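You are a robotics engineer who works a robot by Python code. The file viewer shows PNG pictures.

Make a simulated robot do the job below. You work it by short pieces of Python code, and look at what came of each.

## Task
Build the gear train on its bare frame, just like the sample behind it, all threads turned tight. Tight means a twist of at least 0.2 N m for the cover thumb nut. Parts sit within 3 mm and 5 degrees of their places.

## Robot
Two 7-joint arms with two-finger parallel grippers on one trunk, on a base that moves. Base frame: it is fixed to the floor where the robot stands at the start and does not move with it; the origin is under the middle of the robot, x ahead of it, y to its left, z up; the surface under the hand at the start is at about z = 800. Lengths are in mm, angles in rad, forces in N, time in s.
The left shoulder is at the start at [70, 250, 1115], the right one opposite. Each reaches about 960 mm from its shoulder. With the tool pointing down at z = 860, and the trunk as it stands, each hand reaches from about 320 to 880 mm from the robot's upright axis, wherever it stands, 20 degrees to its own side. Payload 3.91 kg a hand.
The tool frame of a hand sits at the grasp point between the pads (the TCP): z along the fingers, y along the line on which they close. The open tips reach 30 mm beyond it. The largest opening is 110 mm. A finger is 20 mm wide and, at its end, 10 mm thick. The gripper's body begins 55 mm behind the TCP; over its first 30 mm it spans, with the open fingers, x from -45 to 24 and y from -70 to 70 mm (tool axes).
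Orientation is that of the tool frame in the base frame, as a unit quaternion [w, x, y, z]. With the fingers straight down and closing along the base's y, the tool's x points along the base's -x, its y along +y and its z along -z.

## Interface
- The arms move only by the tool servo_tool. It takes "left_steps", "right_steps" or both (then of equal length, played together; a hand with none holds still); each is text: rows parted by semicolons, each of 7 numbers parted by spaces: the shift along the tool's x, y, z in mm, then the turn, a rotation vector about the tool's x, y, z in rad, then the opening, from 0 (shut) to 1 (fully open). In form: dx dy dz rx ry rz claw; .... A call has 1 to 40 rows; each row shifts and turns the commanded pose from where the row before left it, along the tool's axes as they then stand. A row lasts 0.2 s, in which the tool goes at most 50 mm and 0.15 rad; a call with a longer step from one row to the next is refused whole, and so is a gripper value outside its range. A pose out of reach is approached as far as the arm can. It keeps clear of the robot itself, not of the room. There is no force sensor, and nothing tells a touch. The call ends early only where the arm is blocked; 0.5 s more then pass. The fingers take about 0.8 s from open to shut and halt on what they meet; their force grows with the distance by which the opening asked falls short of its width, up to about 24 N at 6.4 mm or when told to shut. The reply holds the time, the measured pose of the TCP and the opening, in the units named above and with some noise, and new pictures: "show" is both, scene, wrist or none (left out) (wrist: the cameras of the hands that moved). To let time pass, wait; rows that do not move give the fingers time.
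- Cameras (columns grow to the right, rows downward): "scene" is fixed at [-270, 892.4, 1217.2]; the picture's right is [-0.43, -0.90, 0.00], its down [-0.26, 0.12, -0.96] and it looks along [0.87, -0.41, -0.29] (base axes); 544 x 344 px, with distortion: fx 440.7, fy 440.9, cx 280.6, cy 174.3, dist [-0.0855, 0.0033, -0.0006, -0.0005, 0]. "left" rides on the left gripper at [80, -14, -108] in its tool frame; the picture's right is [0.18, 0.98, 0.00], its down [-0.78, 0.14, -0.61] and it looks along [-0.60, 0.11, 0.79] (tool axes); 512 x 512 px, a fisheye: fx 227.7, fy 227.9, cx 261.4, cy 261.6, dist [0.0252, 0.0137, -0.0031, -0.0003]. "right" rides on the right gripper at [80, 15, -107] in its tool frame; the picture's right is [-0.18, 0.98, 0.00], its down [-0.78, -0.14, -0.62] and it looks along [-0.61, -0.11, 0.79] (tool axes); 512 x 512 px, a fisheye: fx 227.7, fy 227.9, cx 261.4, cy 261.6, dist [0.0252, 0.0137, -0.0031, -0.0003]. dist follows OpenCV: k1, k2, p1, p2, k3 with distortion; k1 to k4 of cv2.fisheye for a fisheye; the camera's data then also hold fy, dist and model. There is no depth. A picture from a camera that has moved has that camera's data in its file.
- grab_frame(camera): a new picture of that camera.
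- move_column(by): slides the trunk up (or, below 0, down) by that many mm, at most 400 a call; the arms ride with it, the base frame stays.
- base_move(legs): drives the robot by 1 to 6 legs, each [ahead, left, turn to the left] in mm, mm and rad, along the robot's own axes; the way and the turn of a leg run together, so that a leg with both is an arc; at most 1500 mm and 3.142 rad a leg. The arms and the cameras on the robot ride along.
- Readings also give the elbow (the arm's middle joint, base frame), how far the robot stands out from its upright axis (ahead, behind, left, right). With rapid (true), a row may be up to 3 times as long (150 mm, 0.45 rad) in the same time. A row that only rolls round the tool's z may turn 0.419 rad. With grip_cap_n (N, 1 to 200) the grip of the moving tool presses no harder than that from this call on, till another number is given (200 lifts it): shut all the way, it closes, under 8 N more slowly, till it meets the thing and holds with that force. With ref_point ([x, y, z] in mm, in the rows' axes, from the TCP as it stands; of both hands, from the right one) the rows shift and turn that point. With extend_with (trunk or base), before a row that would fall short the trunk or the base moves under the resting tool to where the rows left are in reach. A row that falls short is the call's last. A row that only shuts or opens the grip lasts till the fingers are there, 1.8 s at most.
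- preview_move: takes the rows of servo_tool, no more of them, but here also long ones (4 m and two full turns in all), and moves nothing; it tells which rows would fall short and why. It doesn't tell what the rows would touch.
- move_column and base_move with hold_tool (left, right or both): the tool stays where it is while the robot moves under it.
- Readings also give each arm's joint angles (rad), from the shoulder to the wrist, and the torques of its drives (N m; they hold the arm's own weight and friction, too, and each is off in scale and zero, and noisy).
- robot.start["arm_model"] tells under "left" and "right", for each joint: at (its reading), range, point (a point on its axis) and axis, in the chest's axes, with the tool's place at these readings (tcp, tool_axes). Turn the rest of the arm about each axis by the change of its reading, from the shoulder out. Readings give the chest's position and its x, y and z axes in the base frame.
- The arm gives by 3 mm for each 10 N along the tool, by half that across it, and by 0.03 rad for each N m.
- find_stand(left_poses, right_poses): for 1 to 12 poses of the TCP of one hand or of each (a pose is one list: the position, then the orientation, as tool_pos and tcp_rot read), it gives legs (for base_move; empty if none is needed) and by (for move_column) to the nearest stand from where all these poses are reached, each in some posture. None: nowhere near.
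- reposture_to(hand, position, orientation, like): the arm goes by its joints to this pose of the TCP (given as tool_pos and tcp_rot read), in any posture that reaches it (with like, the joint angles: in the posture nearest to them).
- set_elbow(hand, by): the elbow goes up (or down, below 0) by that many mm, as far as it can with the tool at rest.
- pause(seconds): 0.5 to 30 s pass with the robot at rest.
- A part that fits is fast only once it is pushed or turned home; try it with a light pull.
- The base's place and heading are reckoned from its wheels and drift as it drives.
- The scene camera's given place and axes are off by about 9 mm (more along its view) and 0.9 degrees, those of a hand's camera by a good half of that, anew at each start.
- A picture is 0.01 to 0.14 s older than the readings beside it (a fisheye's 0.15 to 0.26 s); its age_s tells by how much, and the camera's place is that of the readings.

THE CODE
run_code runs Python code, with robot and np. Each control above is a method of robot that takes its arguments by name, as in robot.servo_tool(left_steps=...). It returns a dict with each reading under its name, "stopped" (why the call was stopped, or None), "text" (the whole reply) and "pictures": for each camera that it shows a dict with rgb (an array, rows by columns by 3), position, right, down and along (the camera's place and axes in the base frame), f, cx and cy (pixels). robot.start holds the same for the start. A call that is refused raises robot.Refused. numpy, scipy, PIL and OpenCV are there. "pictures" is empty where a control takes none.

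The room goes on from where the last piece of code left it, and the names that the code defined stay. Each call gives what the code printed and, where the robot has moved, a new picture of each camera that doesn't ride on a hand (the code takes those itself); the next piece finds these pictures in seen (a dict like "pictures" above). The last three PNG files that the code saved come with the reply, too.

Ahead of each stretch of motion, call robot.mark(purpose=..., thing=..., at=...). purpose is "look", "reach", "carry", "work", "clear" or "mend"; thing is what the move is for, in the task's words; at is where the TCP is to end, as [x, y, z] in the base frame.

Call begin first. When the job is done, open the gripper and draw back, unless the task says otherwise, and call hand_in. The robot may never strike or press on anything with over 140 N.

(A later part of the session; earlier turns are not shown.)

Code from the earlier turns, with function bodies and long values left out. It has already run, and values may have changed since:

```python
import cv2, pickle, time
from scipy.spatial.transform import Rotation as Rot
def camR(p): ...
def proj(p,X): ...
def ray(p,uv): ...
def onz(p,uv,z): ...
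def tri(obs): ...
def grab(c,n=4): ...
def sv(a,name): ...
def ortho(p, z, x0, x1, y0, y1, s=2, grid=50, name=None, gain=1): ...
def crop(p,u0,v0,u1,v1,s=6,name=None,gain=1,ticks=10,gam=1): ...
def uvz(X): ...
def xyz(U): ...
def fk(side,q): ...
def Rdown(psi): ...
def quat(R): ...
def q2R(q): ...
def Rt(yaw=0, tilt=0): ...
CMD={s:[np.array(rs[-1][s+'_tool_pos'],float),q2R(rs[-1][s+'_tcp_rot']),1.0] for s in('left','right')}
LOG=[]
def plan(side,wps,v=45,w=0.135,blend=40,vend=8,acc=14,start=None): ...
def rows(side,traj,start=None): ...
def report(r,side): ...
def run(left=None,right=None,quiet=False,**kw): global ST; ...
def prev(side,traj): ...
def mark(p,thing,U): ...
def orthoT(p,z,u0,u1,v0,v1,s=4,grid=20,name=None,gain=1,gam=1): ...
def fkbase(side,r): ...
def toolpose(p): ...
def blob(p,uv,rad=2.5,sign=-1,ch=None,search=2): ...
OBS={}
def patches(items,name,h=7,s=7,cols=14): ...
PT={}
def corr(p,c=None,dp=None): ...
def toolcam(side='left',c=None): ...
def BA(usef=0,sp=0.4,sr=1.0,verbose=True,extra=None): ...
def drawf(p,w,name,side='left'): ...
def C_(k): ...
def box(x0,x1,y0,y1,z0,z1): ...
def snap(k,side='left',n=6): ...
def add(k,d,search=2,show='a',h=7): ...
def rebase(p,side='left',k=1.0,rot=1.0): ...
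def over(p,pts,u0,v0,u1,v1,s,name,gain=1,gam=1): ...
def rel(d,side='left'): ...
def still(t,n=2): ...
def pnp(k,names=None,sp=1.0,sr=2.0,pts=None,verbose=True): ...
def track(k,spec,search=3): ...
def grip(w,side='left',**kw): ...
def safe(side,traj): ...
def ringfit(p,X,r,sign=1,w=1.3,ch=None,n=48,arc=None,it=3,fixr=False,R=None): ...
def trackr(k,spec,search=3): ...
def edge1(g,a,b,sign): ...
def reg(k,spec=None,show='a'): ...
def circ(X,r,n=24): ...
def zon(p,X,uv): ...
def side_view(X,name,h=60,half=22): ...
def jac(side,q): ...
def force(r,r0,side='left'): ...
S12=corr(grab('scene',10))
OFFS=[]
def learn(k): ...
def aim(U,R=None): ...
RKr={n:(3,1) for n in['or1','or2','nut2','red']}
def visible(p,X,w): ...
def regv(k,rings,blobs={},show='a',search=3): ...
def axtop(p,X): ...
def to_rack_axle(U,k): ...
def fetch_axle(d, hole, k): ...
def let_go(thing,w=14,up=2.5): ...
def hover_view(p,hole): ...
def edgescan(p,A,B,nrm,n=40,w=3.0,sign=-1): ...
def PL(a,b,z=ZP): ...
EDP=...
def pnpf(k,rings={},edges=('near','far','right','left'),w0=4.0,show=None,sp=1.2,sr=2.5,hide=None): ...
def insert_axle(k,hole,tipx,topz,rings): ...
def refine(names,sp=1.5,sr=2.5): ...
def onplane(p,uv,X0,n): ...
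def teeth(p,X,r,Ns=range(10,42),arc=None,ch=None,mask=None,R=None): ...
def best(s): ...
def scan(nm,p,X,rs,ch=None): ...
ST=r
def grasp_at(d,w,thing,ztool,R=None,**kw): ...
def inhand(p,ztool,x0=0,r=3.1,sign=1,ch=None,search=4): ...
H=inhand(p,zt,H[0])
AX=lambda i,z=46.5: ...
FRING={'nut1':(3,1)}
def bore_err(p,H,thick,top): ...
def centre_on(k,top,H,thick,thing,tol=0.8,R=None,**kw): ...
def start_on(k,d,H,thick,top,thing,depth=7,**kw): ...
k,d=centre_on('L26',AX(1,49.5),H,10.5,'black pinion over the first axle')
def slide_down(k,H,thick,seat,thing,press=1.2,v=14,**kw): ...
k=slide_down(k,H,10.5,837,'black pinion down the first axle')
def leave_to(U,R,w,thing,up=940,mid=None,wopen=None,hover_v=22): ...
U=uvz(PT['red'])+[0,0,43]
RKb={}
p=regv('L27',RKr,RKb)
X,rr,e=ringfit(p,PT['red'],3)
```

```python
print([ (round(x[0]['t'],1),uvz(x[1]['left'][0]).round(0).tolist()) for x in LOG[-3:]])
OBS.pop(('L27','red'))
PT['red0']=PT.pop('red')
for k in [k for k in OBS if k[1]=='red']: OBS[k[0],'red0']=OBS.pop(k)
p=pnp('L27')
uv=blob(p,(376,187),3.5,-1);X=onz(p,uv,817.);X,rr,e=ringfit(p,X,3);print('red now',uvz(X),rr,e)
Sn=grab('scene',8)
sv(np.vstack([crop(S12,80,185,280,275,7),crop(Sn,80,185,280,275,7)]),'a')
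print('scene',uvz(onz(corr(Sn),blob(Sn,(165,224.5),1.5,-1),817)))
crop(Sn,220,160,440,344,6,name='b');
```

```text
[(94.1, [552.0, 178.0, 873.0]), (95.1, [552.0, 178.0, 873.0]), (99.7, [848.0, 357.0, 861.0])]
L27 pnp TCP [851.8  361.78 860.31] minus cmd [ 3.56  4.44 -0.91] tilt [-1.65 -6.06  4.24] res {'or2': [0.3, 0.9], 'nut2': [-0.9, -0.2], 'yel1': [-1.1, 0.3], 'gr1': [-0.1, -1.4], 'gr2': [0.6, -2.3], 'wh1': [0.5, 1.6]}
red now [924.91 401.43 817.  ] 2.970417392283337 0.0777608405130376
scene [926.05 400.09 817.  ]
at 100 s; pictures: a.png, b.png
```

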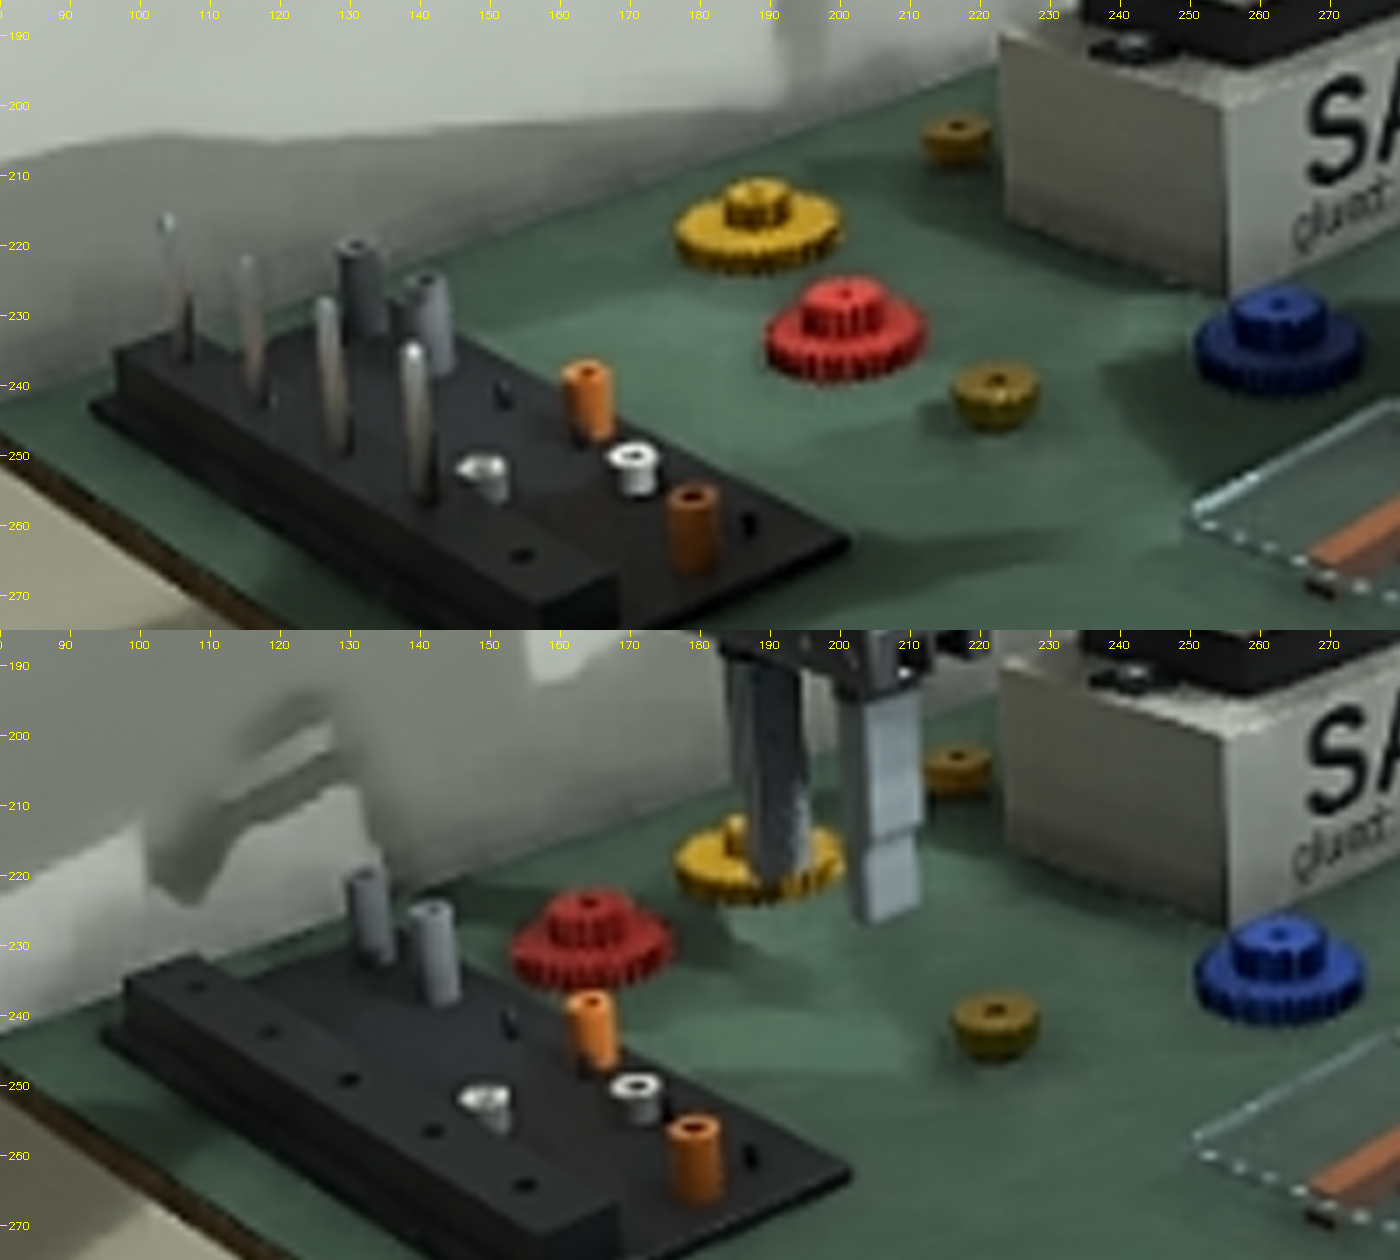

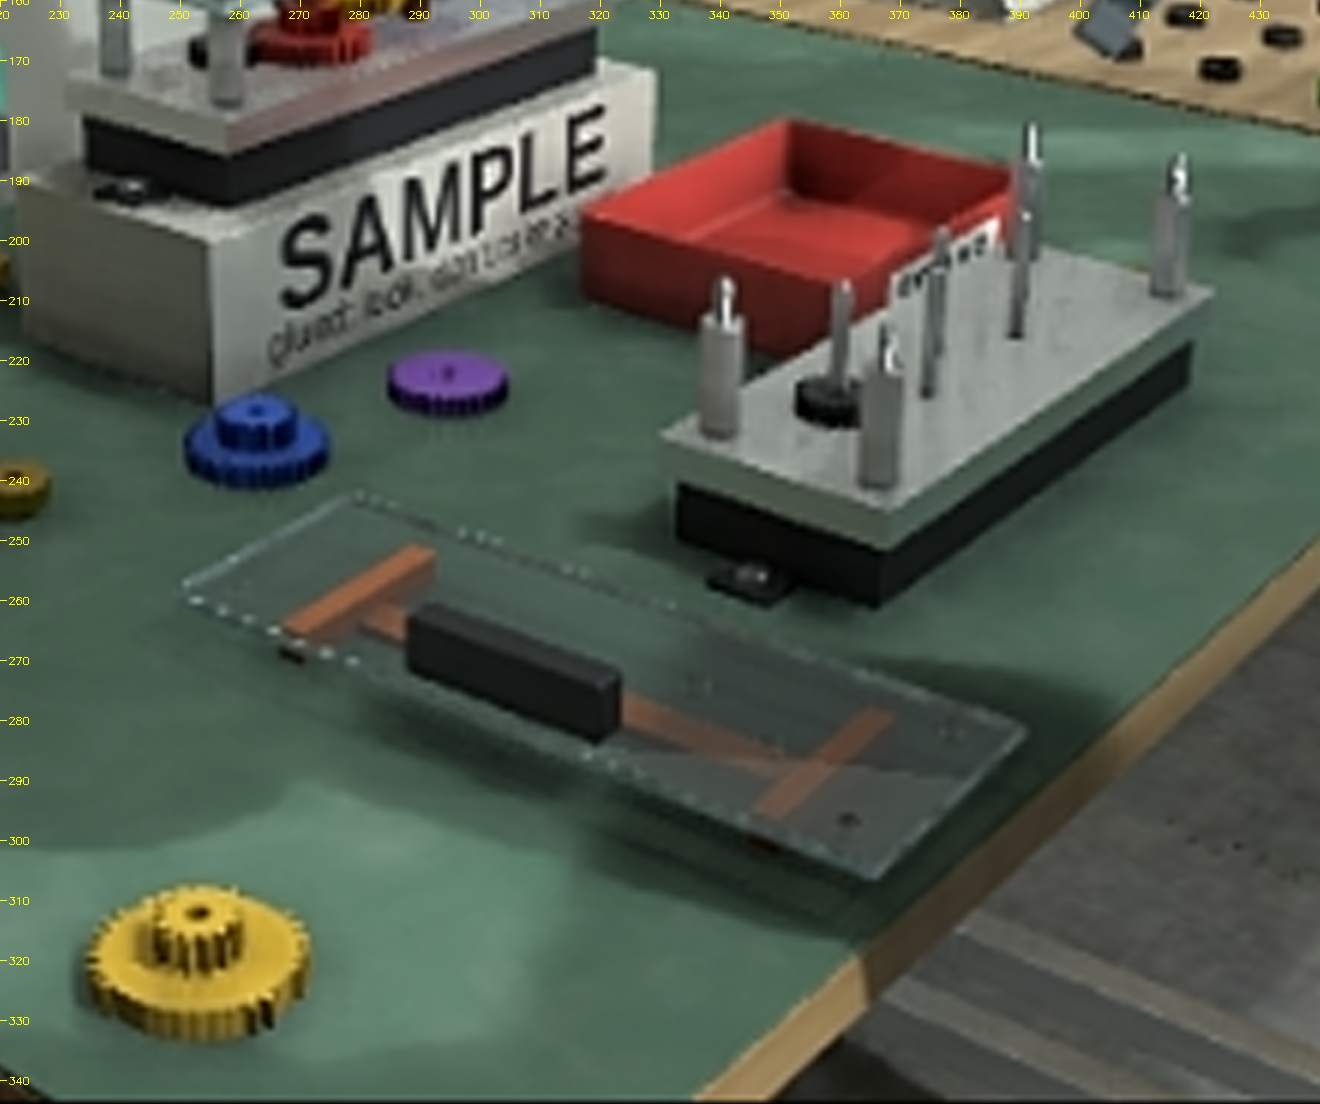

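```python
p=pnp('L27',names=['nut2','yel1']);OFFS.pop();learn('L27')
old=['or1','or2','wh1','wh2','gr1','gr2','rh1','rh2']
ob27={n:OBS.pop(('L27',n)) for n in old if ('L27',n) in OBS}
ob27['wh2']=proj(p,ringfit(p,onz(p,(287.5,10),812),3.1)[0])
for n in old:
    PT[n+'_0']=PT[n].copy()
    for k in [k for k in OBS if k[1]==n]: OBS[k[0],n+'_0']=OBS.pop(k)
for n,uv in ob27.items():
    X=onz(p,uv,PT[n][2]);print(n,uvz(X),uvz(X-PT[n]));PT[n]=X;OBS['L27',n]=uv
for n in('rh1','rh2'): RKr.pop(n)
PT['red']=onz(p,blob(p,(376,187),3.5,-1),817.);OBS['L27','red']=proj(p,PT['red']);print(uvz(PT['red']))
U=uvz(PT['red'])+[0,0,42];h=aim(U,Rt(-90))
mark('reach','red double gear',U)
r=run(left=safe('left',still(plan('left',[((h[0][0]-25,h[0][1]-13,868),None,None),(h[0],h[1],None)],v=35))))
p=regv('L28',{n:s for n,s in RKr.items() if n!='or1'});learn('L28')
X,rr,e=ringfit(p,onz(p,OBS['L28','red'],817),3);print(uvz(X),rr,e,uvz(X-p['T']))
over(p,[PT[n] for n in PT if n[-1]!='0'],0,0,512,330,2.6,'b',1.1);
```

```text
L27 pnp TCP [851.12 361.38 860.32] minus cmd [ 2.87  4.05 -0.9 ] tilt [ 1.56 -5.32  1.75] res {'nut2': [0.0, -0.2], 'yel1': [-0.0, 0.2]}
or2 [852.5  451.3  822.73] [-0.71  0.2   0.  ]
wh1 [814.32 463.53 812.01] [-1.    0.88  0.  ]
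gr1 [925.92 455.95 834.12] [ 0.09 -1.22  0.  ]
gr2 [965.62 454.66 834.17] [ 0.01 -2.14  0.  ]
wh2 [841.25 496.29 811.97] [0.01 0.77 0.  ]
[924.38 400.7  817.  ]
left t 101.0 uvz [925.86 402.71 860.7 ] err [4.09 4.86 0.69] rot err(mrad) [ 0.5  -6.06  4.83] grip 39.6 stopped None
   q [1.492, 0.993, -1.819, 1.138, 1.667, -1.264, -1.007] tau [23.37, 1.45, 8.51, -0.73, -0.21, -0.04, 0.11] elbow [ 611.72  574.99 1164.8 ]
L28 TCP from camera [923.69 400.15 860.3 ] minus cmd [1.92 2.3  0.29] rot [-0.43 -3.99  1.82]
L28 pnp TCP [924.25 400.29 859.93] minus cmd [ 2.48  2.44 -0.08] tilt [-2.36 -3.94 -3.63] res {'or2': [0.1, -0.0], 'nut2': [-0.1, 0.5], 'red': [0.6, 0.3], 'gr1': [-0.7, 0.1], 'gr2': [-0.4, -0.0], 'wh1': [0.0, -0.3], 'wh2': [0.4, -0.7]}
[923.93 400.9  817.  ] 2.9934778190549687 0.14121176065045749 [ -0.32   0.61 -42.93]
at 101 s; pictures: scene, a.png, b.png
```

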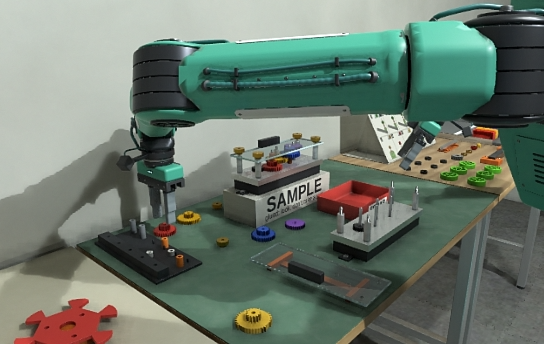

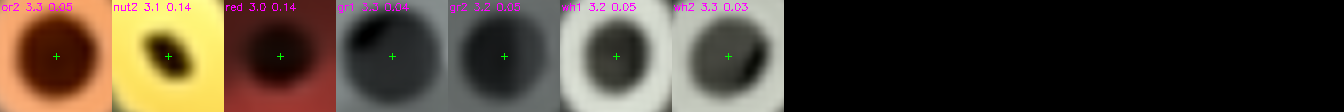

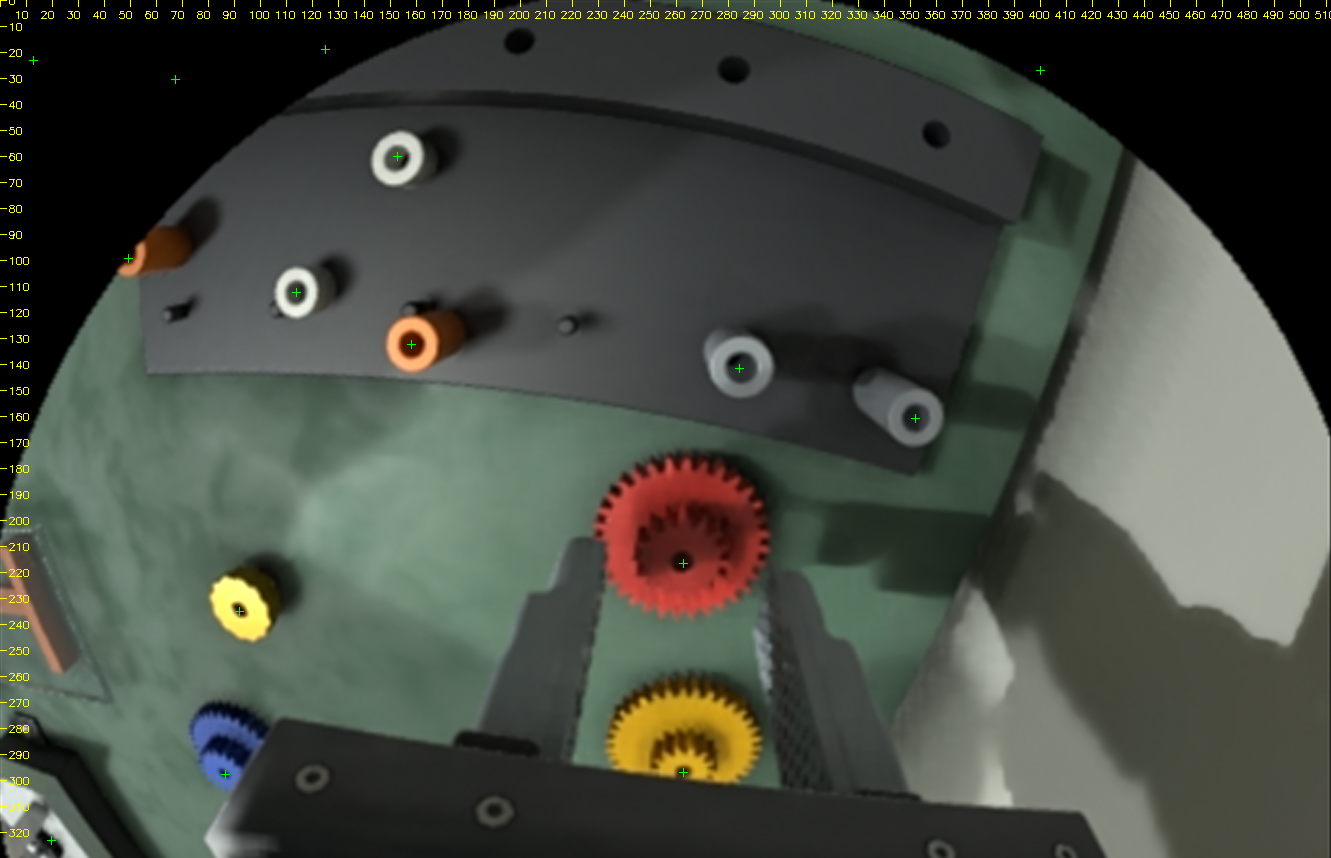

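```python
d=uvz(X-p['T'])
grasp_at(d,35,'red double gear',22)
g_=regv('L29',{n:(3.1,1) for n in('or2','nut2','gr1','gr2','wh1','wh2')},show=None);zt=g_['T'][2]-817.0;print('top at tool z',zt);H=inhand(g_,zt)
def carry_to(top,H,thick,R,thing,via,clear=4):
    T=top+[0,0,clear]-R@(np.array(H)+[0,0,thick]);U=uvz(T);h=aim(U,R);c=rel([0,0,0])
    mark('carry',thing,U)
    zt=max(U[2]+18,0)
    wps=[(c+[0,0,22],None,None,20)]+[((w[0],w[1],w[2] if w[2] else zt+6),w[3] if len(w)>3 else None,None) for w in via]+[((h[0][0],h[0][1],h[0][2]+18),h[1],None),(h[0],None,None,14)]
    return run(left=safe('left',still(plan('left',wps,blend=22))))
carry_to(AX(2,49.5),H,21,Rt(-90),'red double gear to the second axle',[(860,385,945),(700,290,0)])
p=pnpf('L30',FRING);learn('L30');H=inhand(p,zt,H[0])
print('bore to axle',bore_err(p,H,21,AX(2,49.5)))
over(p,[circ(p['T']+p['R']@H,3.1)]+[AX(i) for i in range(1,6)]+[np.linspace(a,b,40) for a,b,n in EDP.values()],100,40,420,300,4.2,'a',1.2);side_view(PT['h2']+[0,0,20],'c');
```

```text
left t 102.3 uvz [924.71 403.79 839.7 ] err [3.26 5.33 0.62] rot err(mrad) [ 0.5  -6.06  4.83] grip 25.4 stopped None
   q [1.452, 0.979, -1.813, 1.115, 1.665, -1.23, -1.016] tau [21.48, 2.01, 7.77, -0.45, -0.05, -0.17, 0.09] elbow [ 612.81  569.66 1150.8 ]
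L29 TCP from camera [923.62 399.4  839.29] minus cmd [2.17 0.94 0.21] rot [-1.24 -6.21  3.21]
L29 pnp TCP [923.95 400.76 838.7 ] minus cmd [ 2.51  2.3  -0.38] tilt [-2.35 -6.43 -4.12] res {'or2': [0.0, 0.0], 'nut2': [0.0, 0.8], 'gr1': [-0.6, 0.2], 'gr2': [-0.0, -0.0], 'wh1': [0.1, -0.3], 'wh2': [0.3, -0.8]}
top at tool z 21.70319694799366
in hand [-0.13  0.43 21.7 ] r 2.97 rms 0.13
left t 105.8 uvz [540.08 146.74 932.8 ] err [ 3.85  0.91 -2.93] rot err(mrad) [ 2.52 -4.61  5.74] grip 25.4 stopped None
   q [1.604, 0.78, -1.808, 2.279, 1.447, -1.391, 0.363] tau [19.51, 0.07, 8.65, 0.97, -0.03, -0.18, 0.01] elbow [ 644.59  498.81 1191.9 ]
L30 TCP from camera [538.92 146.57 933.08] minus cmd [ 2.68  0.73 -2.65] rot [-0.25 -1.43  4.78]
L30 pnp TCP [539.54 147.73 933.42] minus cmd [ 3.3   1.89 -2.31] tilt [-0.52 -1.45  5.11] corr [ 0.08  1.32  0.34 -0.24 -0.13  0.34] {'near': (20, 0.17), 'far': (19, 0.1), 'left': (20, 0.06)} 
in hand [-0.21  0.48 21.7 ] r 3.08 rms 0.11
bore to axle [-0.58 -1.23 -4.46]
at 106 s; pictures: scene, a.png, c.png
```

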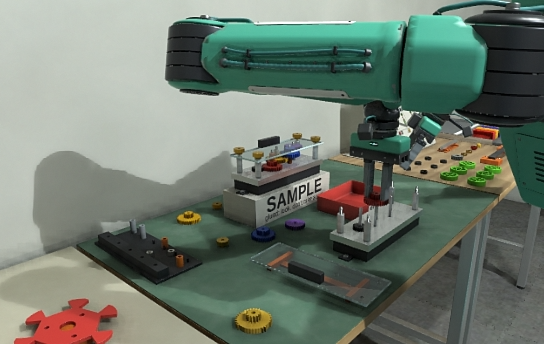

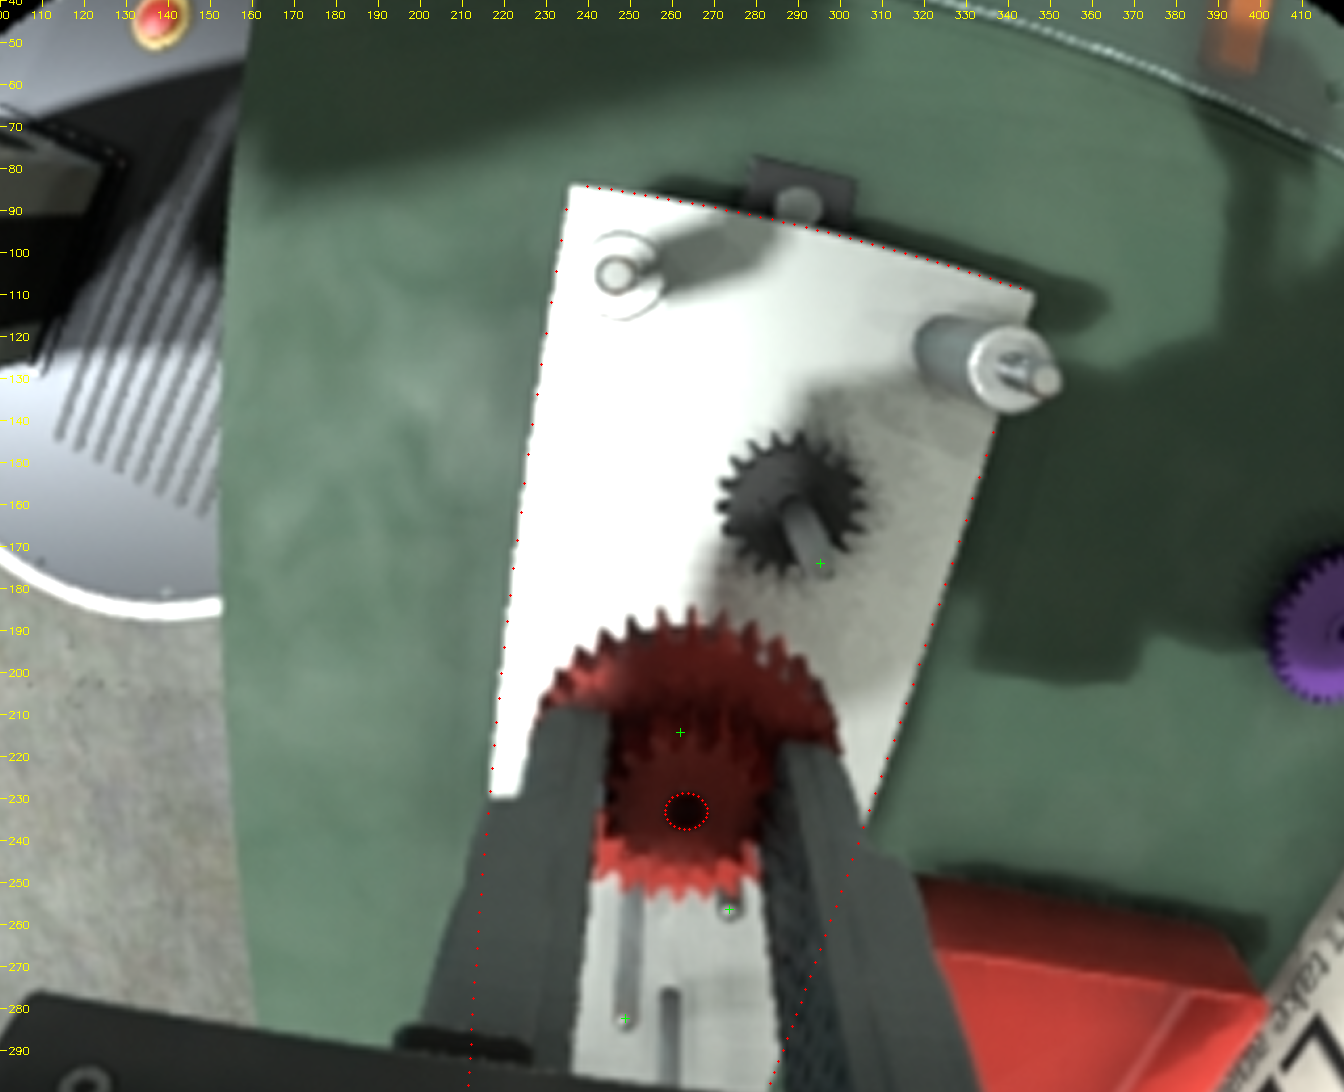

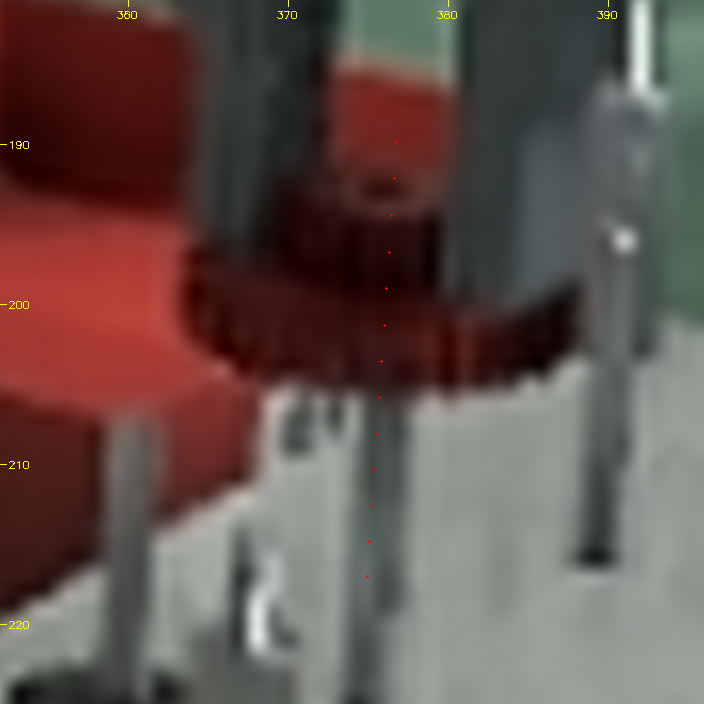

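```python
def phase(p,X,r,N,ch,arc=None,label=''):
    s=teeth(p,X,r,Ns=[N],arc=arc,ch=ch)[N];ph=np.degrees(np.angle(s))/N;print('  %s N=%d amp %.1f phase %.2f (pitch %.2f)'%(label,N,abs(s),ph,360/N));return ph
def mesh_turn(i,phA,NA,phB,NB):
    d=uvz(PT['h%d'%(i+1)]-PT['h%d'%i]);th=np.degrees(np.arctan2(d[1],d[0]))
    s=(phA-th)*NA/360+(phB-th-180)*NB/360;e=(0.5-s+0.5)%1-0.5;return e*360/NB
def show_mesh(p,X,N,ph,r,name=None,s=14,half=None,gain=1,gam=0.7):
    U=uvz(X);half=half or r+4;im=orthoT(p,U[2],U[0]-half,U[0]+half,U[1]-half,U[1]+half,700/(2*half),grid=0,gain=gain,gam=gam)[:700,:700].copy();s=700/(2*half)
    for k in range(N):
        a=np.radians(ph+360*k/N);cv2.circle(im,(int(350-s*r*np.sin(a)),int(350-s*r*np.cos(a))),2,(0,255,0),-1)
    if name: sv(im,name)
    return im
gr=[-1/3]*3
for z,arc in((5,None),(1,(30,150)),(9,(210,330))): phK=phase(p,AX(1,z),13.5,18,gr,arc,'black')
phK=phase(p,AX(1,5),13.5,18,gr)
GB=p['T']+p['R']@(H+[0,0,20.5]);phR=phase(p,GB,24,32,[0,-1,0],(50,130),'red');phase(p,GB,24,32,[0,-1,0],(70,110),'red')
print('turn by',mesh_turn(1,phK,18,phR,32))
sv(np.hstack([show_mesh(p,AX(1,5),18,phK,14.5),show_mesh(p,GB,32,phR,25)]),'a')
```

```text
black N=18 amp 24.1 phase -5.83 (pitch 20.00)
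  black N=18 amp 23.0 phase -5.00 (pitch 20.00)
  black N=18 amp 12.7 phase -7.72 (pitch 20.00)
   N=18 amp 24.1 phase -5.83 (pitch 20.00)
  red N=32 amp 39.6 phase -3.33 (pitch 11.25)
  red N=32 amp 35.0 phase -3.36 (pitch 11.25)
turn by 0.3297388403504775
at 106 s; pictures: a.png
```

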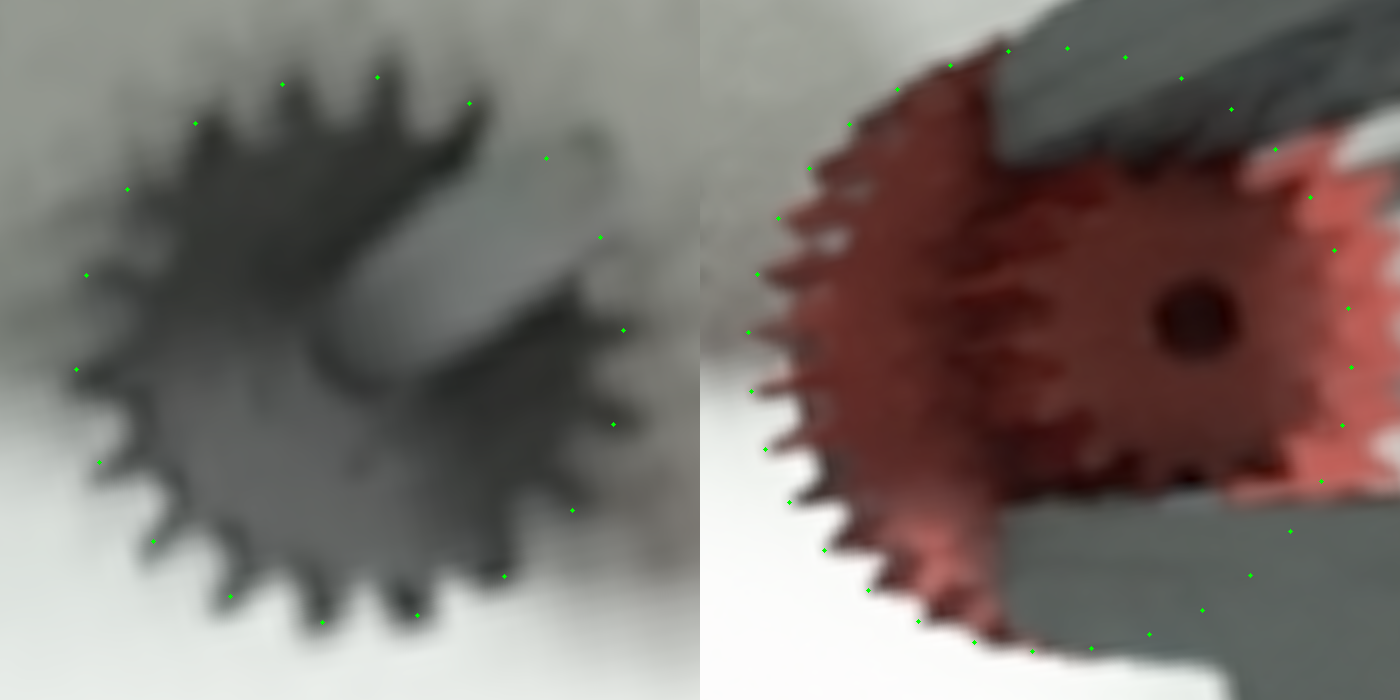

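```python
def turned(deg): return Rot.from_rotvec([0,0,np.radians(deg)]).as_matrix()@CMD['left'][1]
k,d=centre_on('L30',AX(2,49.5),H,21,'red double gear over the second axle',R=turned(0.3))
k=start_on(k,d,H,21,AX(2,49.5),'red double gear onto the second axle',depth=9);p=C_(k)
GB=p['T']+p['R']@(H+[0,0,20.5]);phK=phase(p,AX(1,5),13.5,18,gr);phR=phase(p,GB,24,32,[0,-1,0],(50,130),'red');print('turn by',mesh_turn(1,phK,18,phR,32))
over(p,[circ(p['T']+p['R']@H,3.1)]+[AX(i) for i in range(1,6)],200,140,330,270,7,'a',1.3);
```

```text
bore to top [-0.58 -1.23 -4.46]
L30c TCP from camera [539.03 145.28 926.98] minus cmd [ 3.37  0.67 -5.79] rot [ 1.2  -2.73 -0.93]
L30c pnp TCP [538.84 146.2  929.24] minus cmd [ 3.18  1.59 -3.53] tilt [ 1.36 -2.51 -0.69] corr [-0.55  0.76  2.26  0.05  0.27  0.24] {'near': (20, 0.12), 'far': (19, 0.05), 'left': (20, 0.06)} 
bore to top [ 0.07  0.23 -0.27]
L30cs TCP from camera [538.3  147.   919.61] minus cmd [ 2.57  2.16 -3.89] rot [ 2.24 -3.52 -2.53]
L30cs pnp TCP [539.16 146.93 920.74] minus cmd [ 3.43  2.09 -2.75] tilt [ 2.   -3.7  -1.28] corr [ 0.82  0.29  1.14 -0.15 -0.27  1.25] {'near': (19, 0.17), 'far': (18, 0.08), 'left': (20, 0.05)} 
force [-0.28 -1.18 -2.74] bore to top [-0.3  -0.53  8.22]
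   N=18 amp 20.3 phase -5.80 (pitch 20.00)
  red N=32 amp 32.9 phase -3.43 (pitch 11.25)
turn by 0.41870656961667585
at 108 s; pictures: scene, a.png
```

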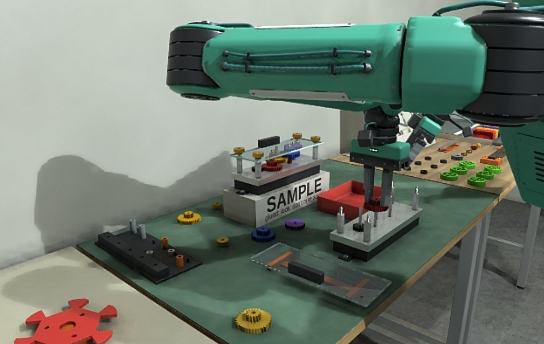

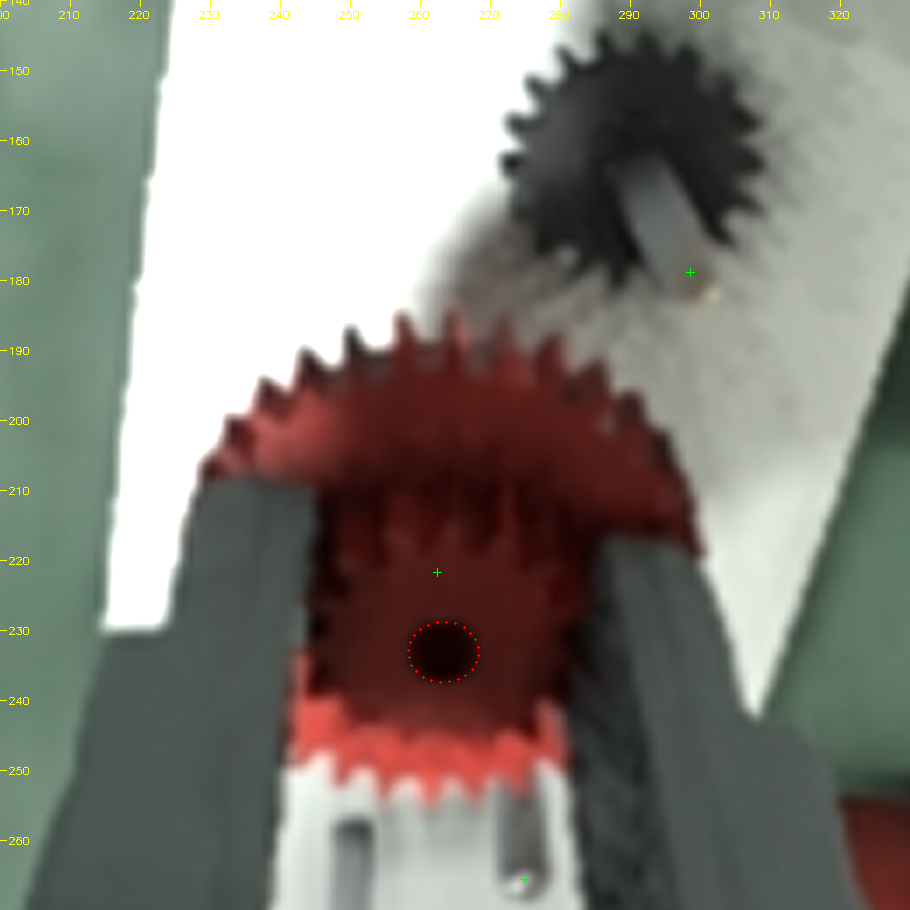

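```python
def slide_mesh(k,H,thick,seat,thing,turn=0,dxy=(0,0),**kw):
    p=C_(k);r0=ST;dz=seat-(p['T']+p['R']@(np.array(H)+[0,0,thick]))[2]
    mark('work',thing,uvz(p['T'])+[0,0,dz])
    r=run(left=still(plan('left',[(rel([dxy[0],dxy[1],dz+13]),turned(turn),None,12),(rel([dxy[0],dxy[1],dz+6]),None,None,4)],vend=3,acc=8,blend=2),1),quiet=True)
    k=k+'m';p=pnpf(k,FRING,**kw);F=force(r,r0);gap=(p['T']+p['R']@(np.array(H)+[0,0,thick]))[2]-seat;print('force',F,'gap',gap)
    if F[2]>-7.5 and gap<8:
        k=slide_down(k,H,thick,seat,thing,v=5,**kw)
    return k
k=slide_mesh(k,H,21,837,'red double gear down into mesh',turn=0.3,dxy=(-0.2,-0.3));p=C_(k)
over(p,[circ(p['T']+p['R']@H,3.1)]+[AX(i) for i in range(1,6)],200,150,330,280,7,'a',1.3);side_view(PT['h2'],'c');
```

```text
L30csm TCP from camera [538.44 144.66 883.01] minus cmd [ 2.91  0.12 -5.44] rot [ 7.93 -7.34  0.89]
L30csm pnp TCP [538.46 146.63 886.36] minus cmd [ 2.93  2.1  -2.1 ] tilt [ 7.77 -7.11  3.55] corr [-0.8   1.81  3.35 -0.24  0.12  2.66] {'near': (15, 0.07), 'far': (16, 0.05), 'left': (20, 0.09)} 
force [-0.5   0.32  1.19] gap 6.656307739958493
L30csmd TCP from camera [538.09 145.81 878.66] minus cmd [ 2.55  1.27 -1.94] rot [ 5.96 -6.71  3.5 ]
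L30csmd pnp TCP [538.81 146.65 878.83] minus cmd [ 3.28  2.11 -1.77] tilt [ 6.   -6.66  2.98] corr [ 0.31  1.06  0.16  0.02  0.07 -0.52] {'near': (15, 0.09), 'far': (16, 0.08), 'left': (20, 0.06)} 
force [-0.88 -0.52 -4.56] underside above seat -0.8765840250209749 grip 25.4
at 111 s; pictures: scene, a.png, c.png
```

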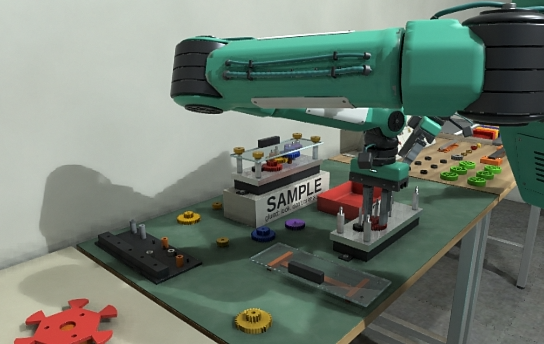

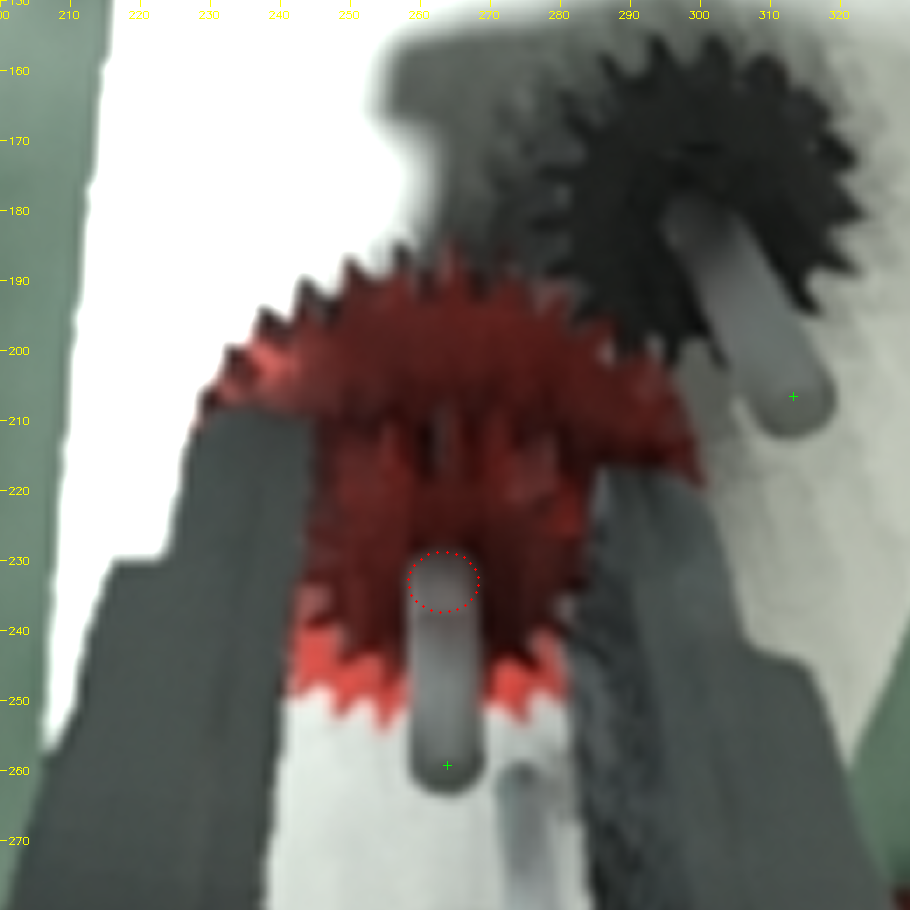

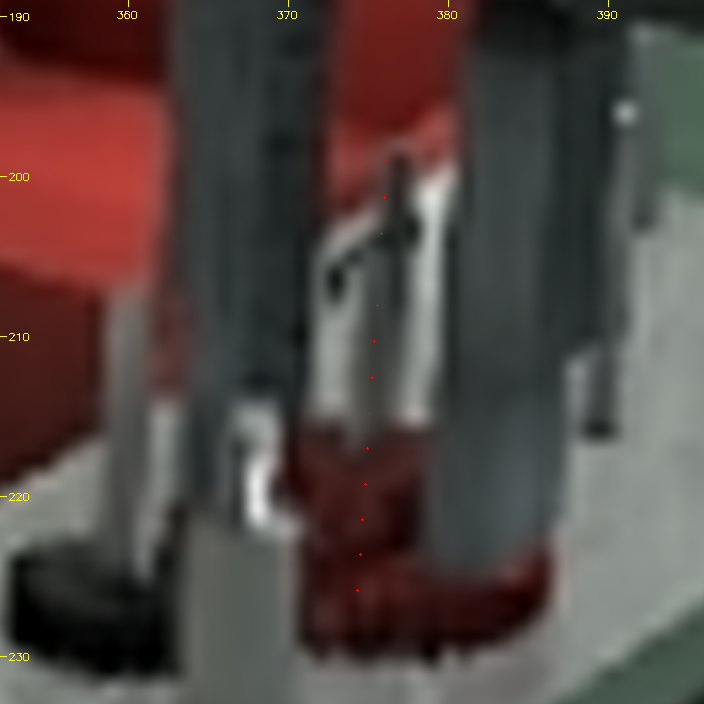

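```python
let_go('red double gear',w=32,up=0.8)
RKr.pop('red')
def hover_part(k,n,U,R,w,thing,mid,up=940,skip=()):
    leave_to(U,R,w,thing,up=up,mid=mid)
    p=regv(k,{m:s for m,s in RKr.items() if m not in skip},search=4);learn(k)
    X=onz(p,OBS[k,n],PT[n][2]);d=uvz(X-p['T']);print(n,uvz(X),'rel',d)
    over(p,[PT[m] for m in PT if m[-1]!='0'],60,40,460,310,3.4,'b',1.2)
    return p,d
p,d=hover_part('L31','wh2',uvz(PT['wh2'])+[0,0,44],Rt(-90),24,'white spacer',[((680,310,945),None,None)],skip=('or1',))
```

```text
left t 116.2 uvz [841.43 498.12 854.5 ] err [ 2.14  2.46 -2.18] rot err(mrad) [ 1.58 -6.47 -0.09] grip 24.3 stopped None
   q [1.532, 1.302, -1.885, 1.454, 1.602, -1.216, -0.998] tau [16.29, 0.75, 9.53, -0.52, -0.17, -0.18, 0.06] elbow [ 533.8   668.53 1177.3 ]
L31 TCP from camera [841.   496.2  856.09] minus cmd [ 1.71  0.55 -0.59] rot [ 0.68 -1.6  -1.9 ]
L31 pnp TCP [843.66 495.37 853.96] minus cmd [ 4.38 -0.28 -2.72] tilt [ 1.35 -2.43 -2.18] res {'or2': [-1.1, -2.0], 'gr1': [-0.1, -0.1], 'gr2': [0.3, 0.1], 'wh2': [0.6, 2.4]}
wh2 [840.54 498.02 811.97] rel [ -3.12   2.65 -41.99]
at 116 s; pictures: scene, a.png, b.png
```

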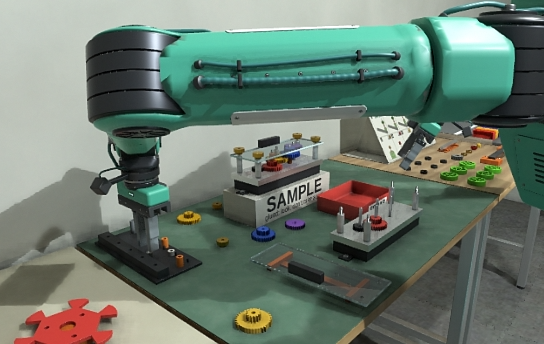

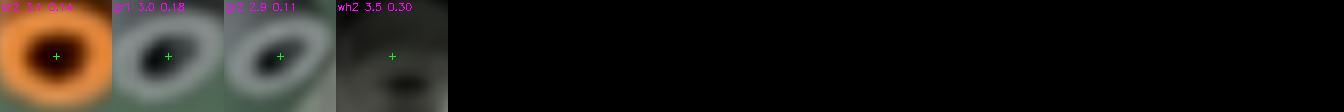

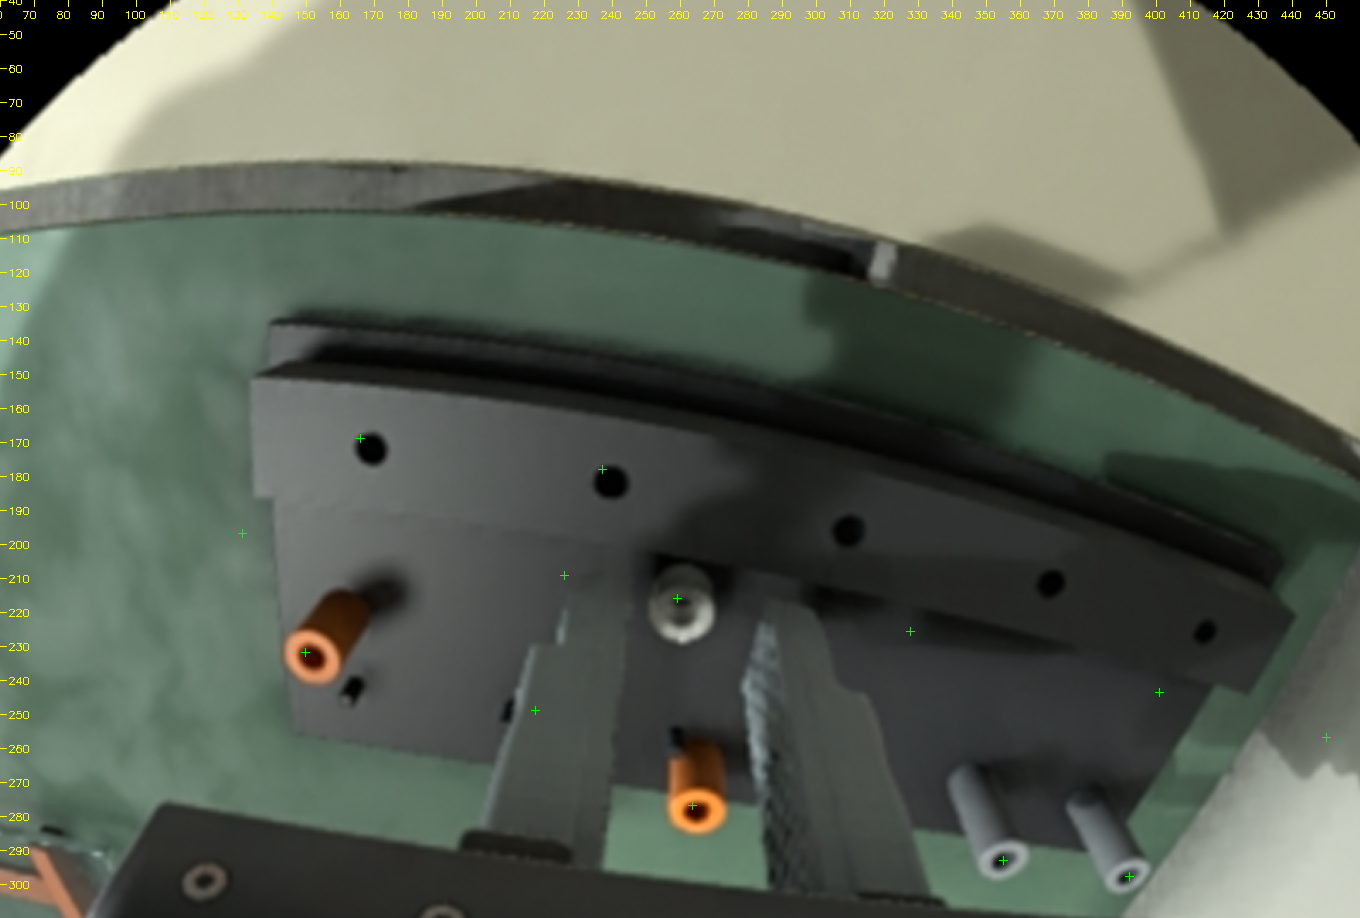

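```python
OBS.pop(('L31','wh2'));OFFS.pop()
p=pnp('L31',names=['or2','gr1','gr2']);learn('L31')
def spacerfit(p,X,R=6.4):
    az=np.degrees(np.arctan2(*uvz(X-p['position'])[[1,0]]))
    Y,r,e=ringfit(p,X,R,-1,w=2.5,arc=(az-95,az+95),it=2,fixr=True);Y,r,e=ringfit(p,Y,R,-1,w=1.0,arc=(az-95,az+95),it=2)
    print('outer ring',uvz(Y),'r %.2f rms %.2f'%(r,e));return Y
X=spacerfit(p,onz(p,(260.5,219.5),812));print(uvz(X-p['T']))
Y,r_,e=ringfit(p,X,3.2,1);print(uvz(Y),r_,e)
for n,uv,z in[('or1',(152,233),822.8),('rh1',(169.5,171.7),819.1),('rh2',(239.7,181.7),819.1),('rh3',(309.5,196),819.1),('rh4',(369.3,211.5),819.1),('rh5',(414.5,225.7),819.1)]:
    PT[n]=ringfit(p,onz(p,uv,z),3.1)[0];OBS['L31',n]=proj(p,PT[n]);print(n,uvz(PT[n]));RKr[n]=(3.1,1)
over(p,[circ(X,6.4),circ(X,3.2)],240,195,285,240,16,'b',1.5);
```

```text
L31 pnp TCP [842.39 497.22 855.17] minus cmd [ 3.1   1.57 -1.51] tilt [ 1.36 -3.96 -4.49] res {'or2': [0.2, -1.1], 'gr1': [-0.1, 0.3], 'gr2': [-0.0, 0.2]}
outer ring [841.61 494.34 812.  ] r 6.54 rms 0.14
[ -0.78  -2.88 -43.17]
[841.45 494.38 812.  ] 3.253409595754711 0.12056634140273007
or1 [764.88 478.67 822.8 ]
rh1 [778.68 523.8  819.1 ]
rh2 [823.72 522.52 819.1 ]
rh3 [868.74 521.15 819.1 ]
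rh4 [913.77 519.87 819.1 ]
rh5 [958.68 518.55 819.1 ]
at 116 s; pictures: b.png
```

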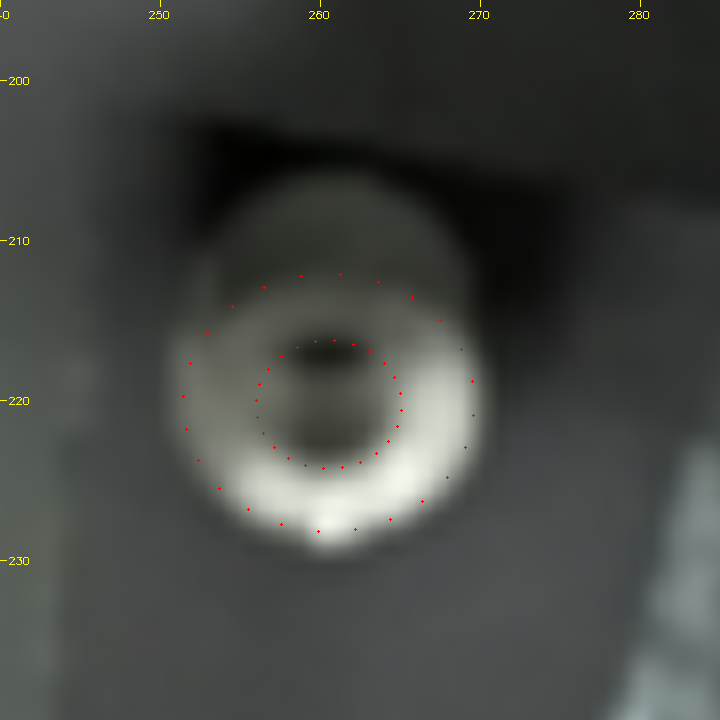

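```python
d=uvz(Y-p['T'])
grasp_at(d,19,'white spacer',23)
RKr.pop('wh2')
g_=regv('L32',RKr,show=None);zt=g_['T'][2]-812.0;print('top at tool z',zt);H=inhand(g_,zt,r=3.25,search=2)
A=over(g_,[circ(g_['T']+g_['R']@H,3.2),circ(g_['T']+g_['R']@H,6.5)],240,205,285,255,14,None,1.5)
carry_to(AX(3,49.5),H,10.5,Rt(-65),'white spacer to the third axle',[(800,450,930),(690,290,0)])
p=pnpf('L33',FRING);learn('L33');H2=inhand(p,zt,H[0],r=3.25,search=2)
print('bore to axle',bore_err(p,H,10.5,AX(3,49.5)))
B=over(p,[circ(p['T']+p['R']@H,3.2),circ(p['T']+p['R']@H,6.5),circ(PT['h3'],3)]+[AX(i) for i in range(1,6)],230,175,300,245,10,None,1.2);sv(np.hstack([A,B]),'a');side_view(PT['h3']+[0,0,20],'c');
```

```text
left t 117.7 uvz [840.53 495.67 836.5 ] err [ 2.18  2.85 -0.01] rot err(mrad) [ 4.35 -7.07  1.59] grip 11.9 stopped None
   q [1.492, 1.285, -1.888, 1.445, 1.593, -1.173, -0.988] tau [15.83, 0.69, 9.08, -0.76, -0.07, -0.11, 0.01] elbow [ 539.38  666.32 1170.4 ]
L32 TCP from camera [839.73 493.42 835.3 ] minus cmd [ 1.38  0.6  -1.21] rot [ 4.14 -7.85 -1.3 ]
L32 pnp TCP [837.24 493.43 835.84] minus cmd [-1.11  0.61 -0.68] tilt [ 4.63 -8.96 -1.58] res {'or1': [0.3, 0.0], 'rh1': [-0.2, -0.1], 'rh2': [-0.1, -0.2], 'rh3': [-0.0, 0.1], 'rh4': [0.1, 0.0], 'rh5': [-0.0, 0.1]}
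top at tool z 23.835105269916994
in hand [11.79 -4.95 23.83] r 1.62 rms 0.28
left t 121.9 uvz [565.1  102.05 922.5 ] err [ 2.41  0.99 -4.9 ] rot err(mrad) [ 2.33 -7.11  0.63] grip 11.9 stopped None
   q [1.595, 0.668, -1.803, 2.131, 1.463, -1.379, 0.761] tau [20.74, 0.31, 8.84, 0.59, -0.16, -0.08, 0.02] elbow [ 659.1   452.52 1190.8 ]
L33 TCP from camera [563.5   99.89 923.55] minus cmd [ 0.82 -1.17 -3.85] rot [ 3.03 -8.45  0.63]
L33 pnp TCP [564.17 100.88 923.84] minus cmd [ 1.48 -0.18 -3.56] tilt [ 5.27 -8.92  0.99] corr [0.2  1.17 0.29 2.23 0.5  0.37] {'near': (40, 0.06), 'far': (24, 0.03), 'right': (12, 0.2), 'left': (15, 0.06)} 
in hand [-1.31 -0.7  23.84] r 3.75 rms 0.34
bore to axle [ 0.82  0.75 -3.12]
at 122 s; pictures: scene, a.png, c.png
```

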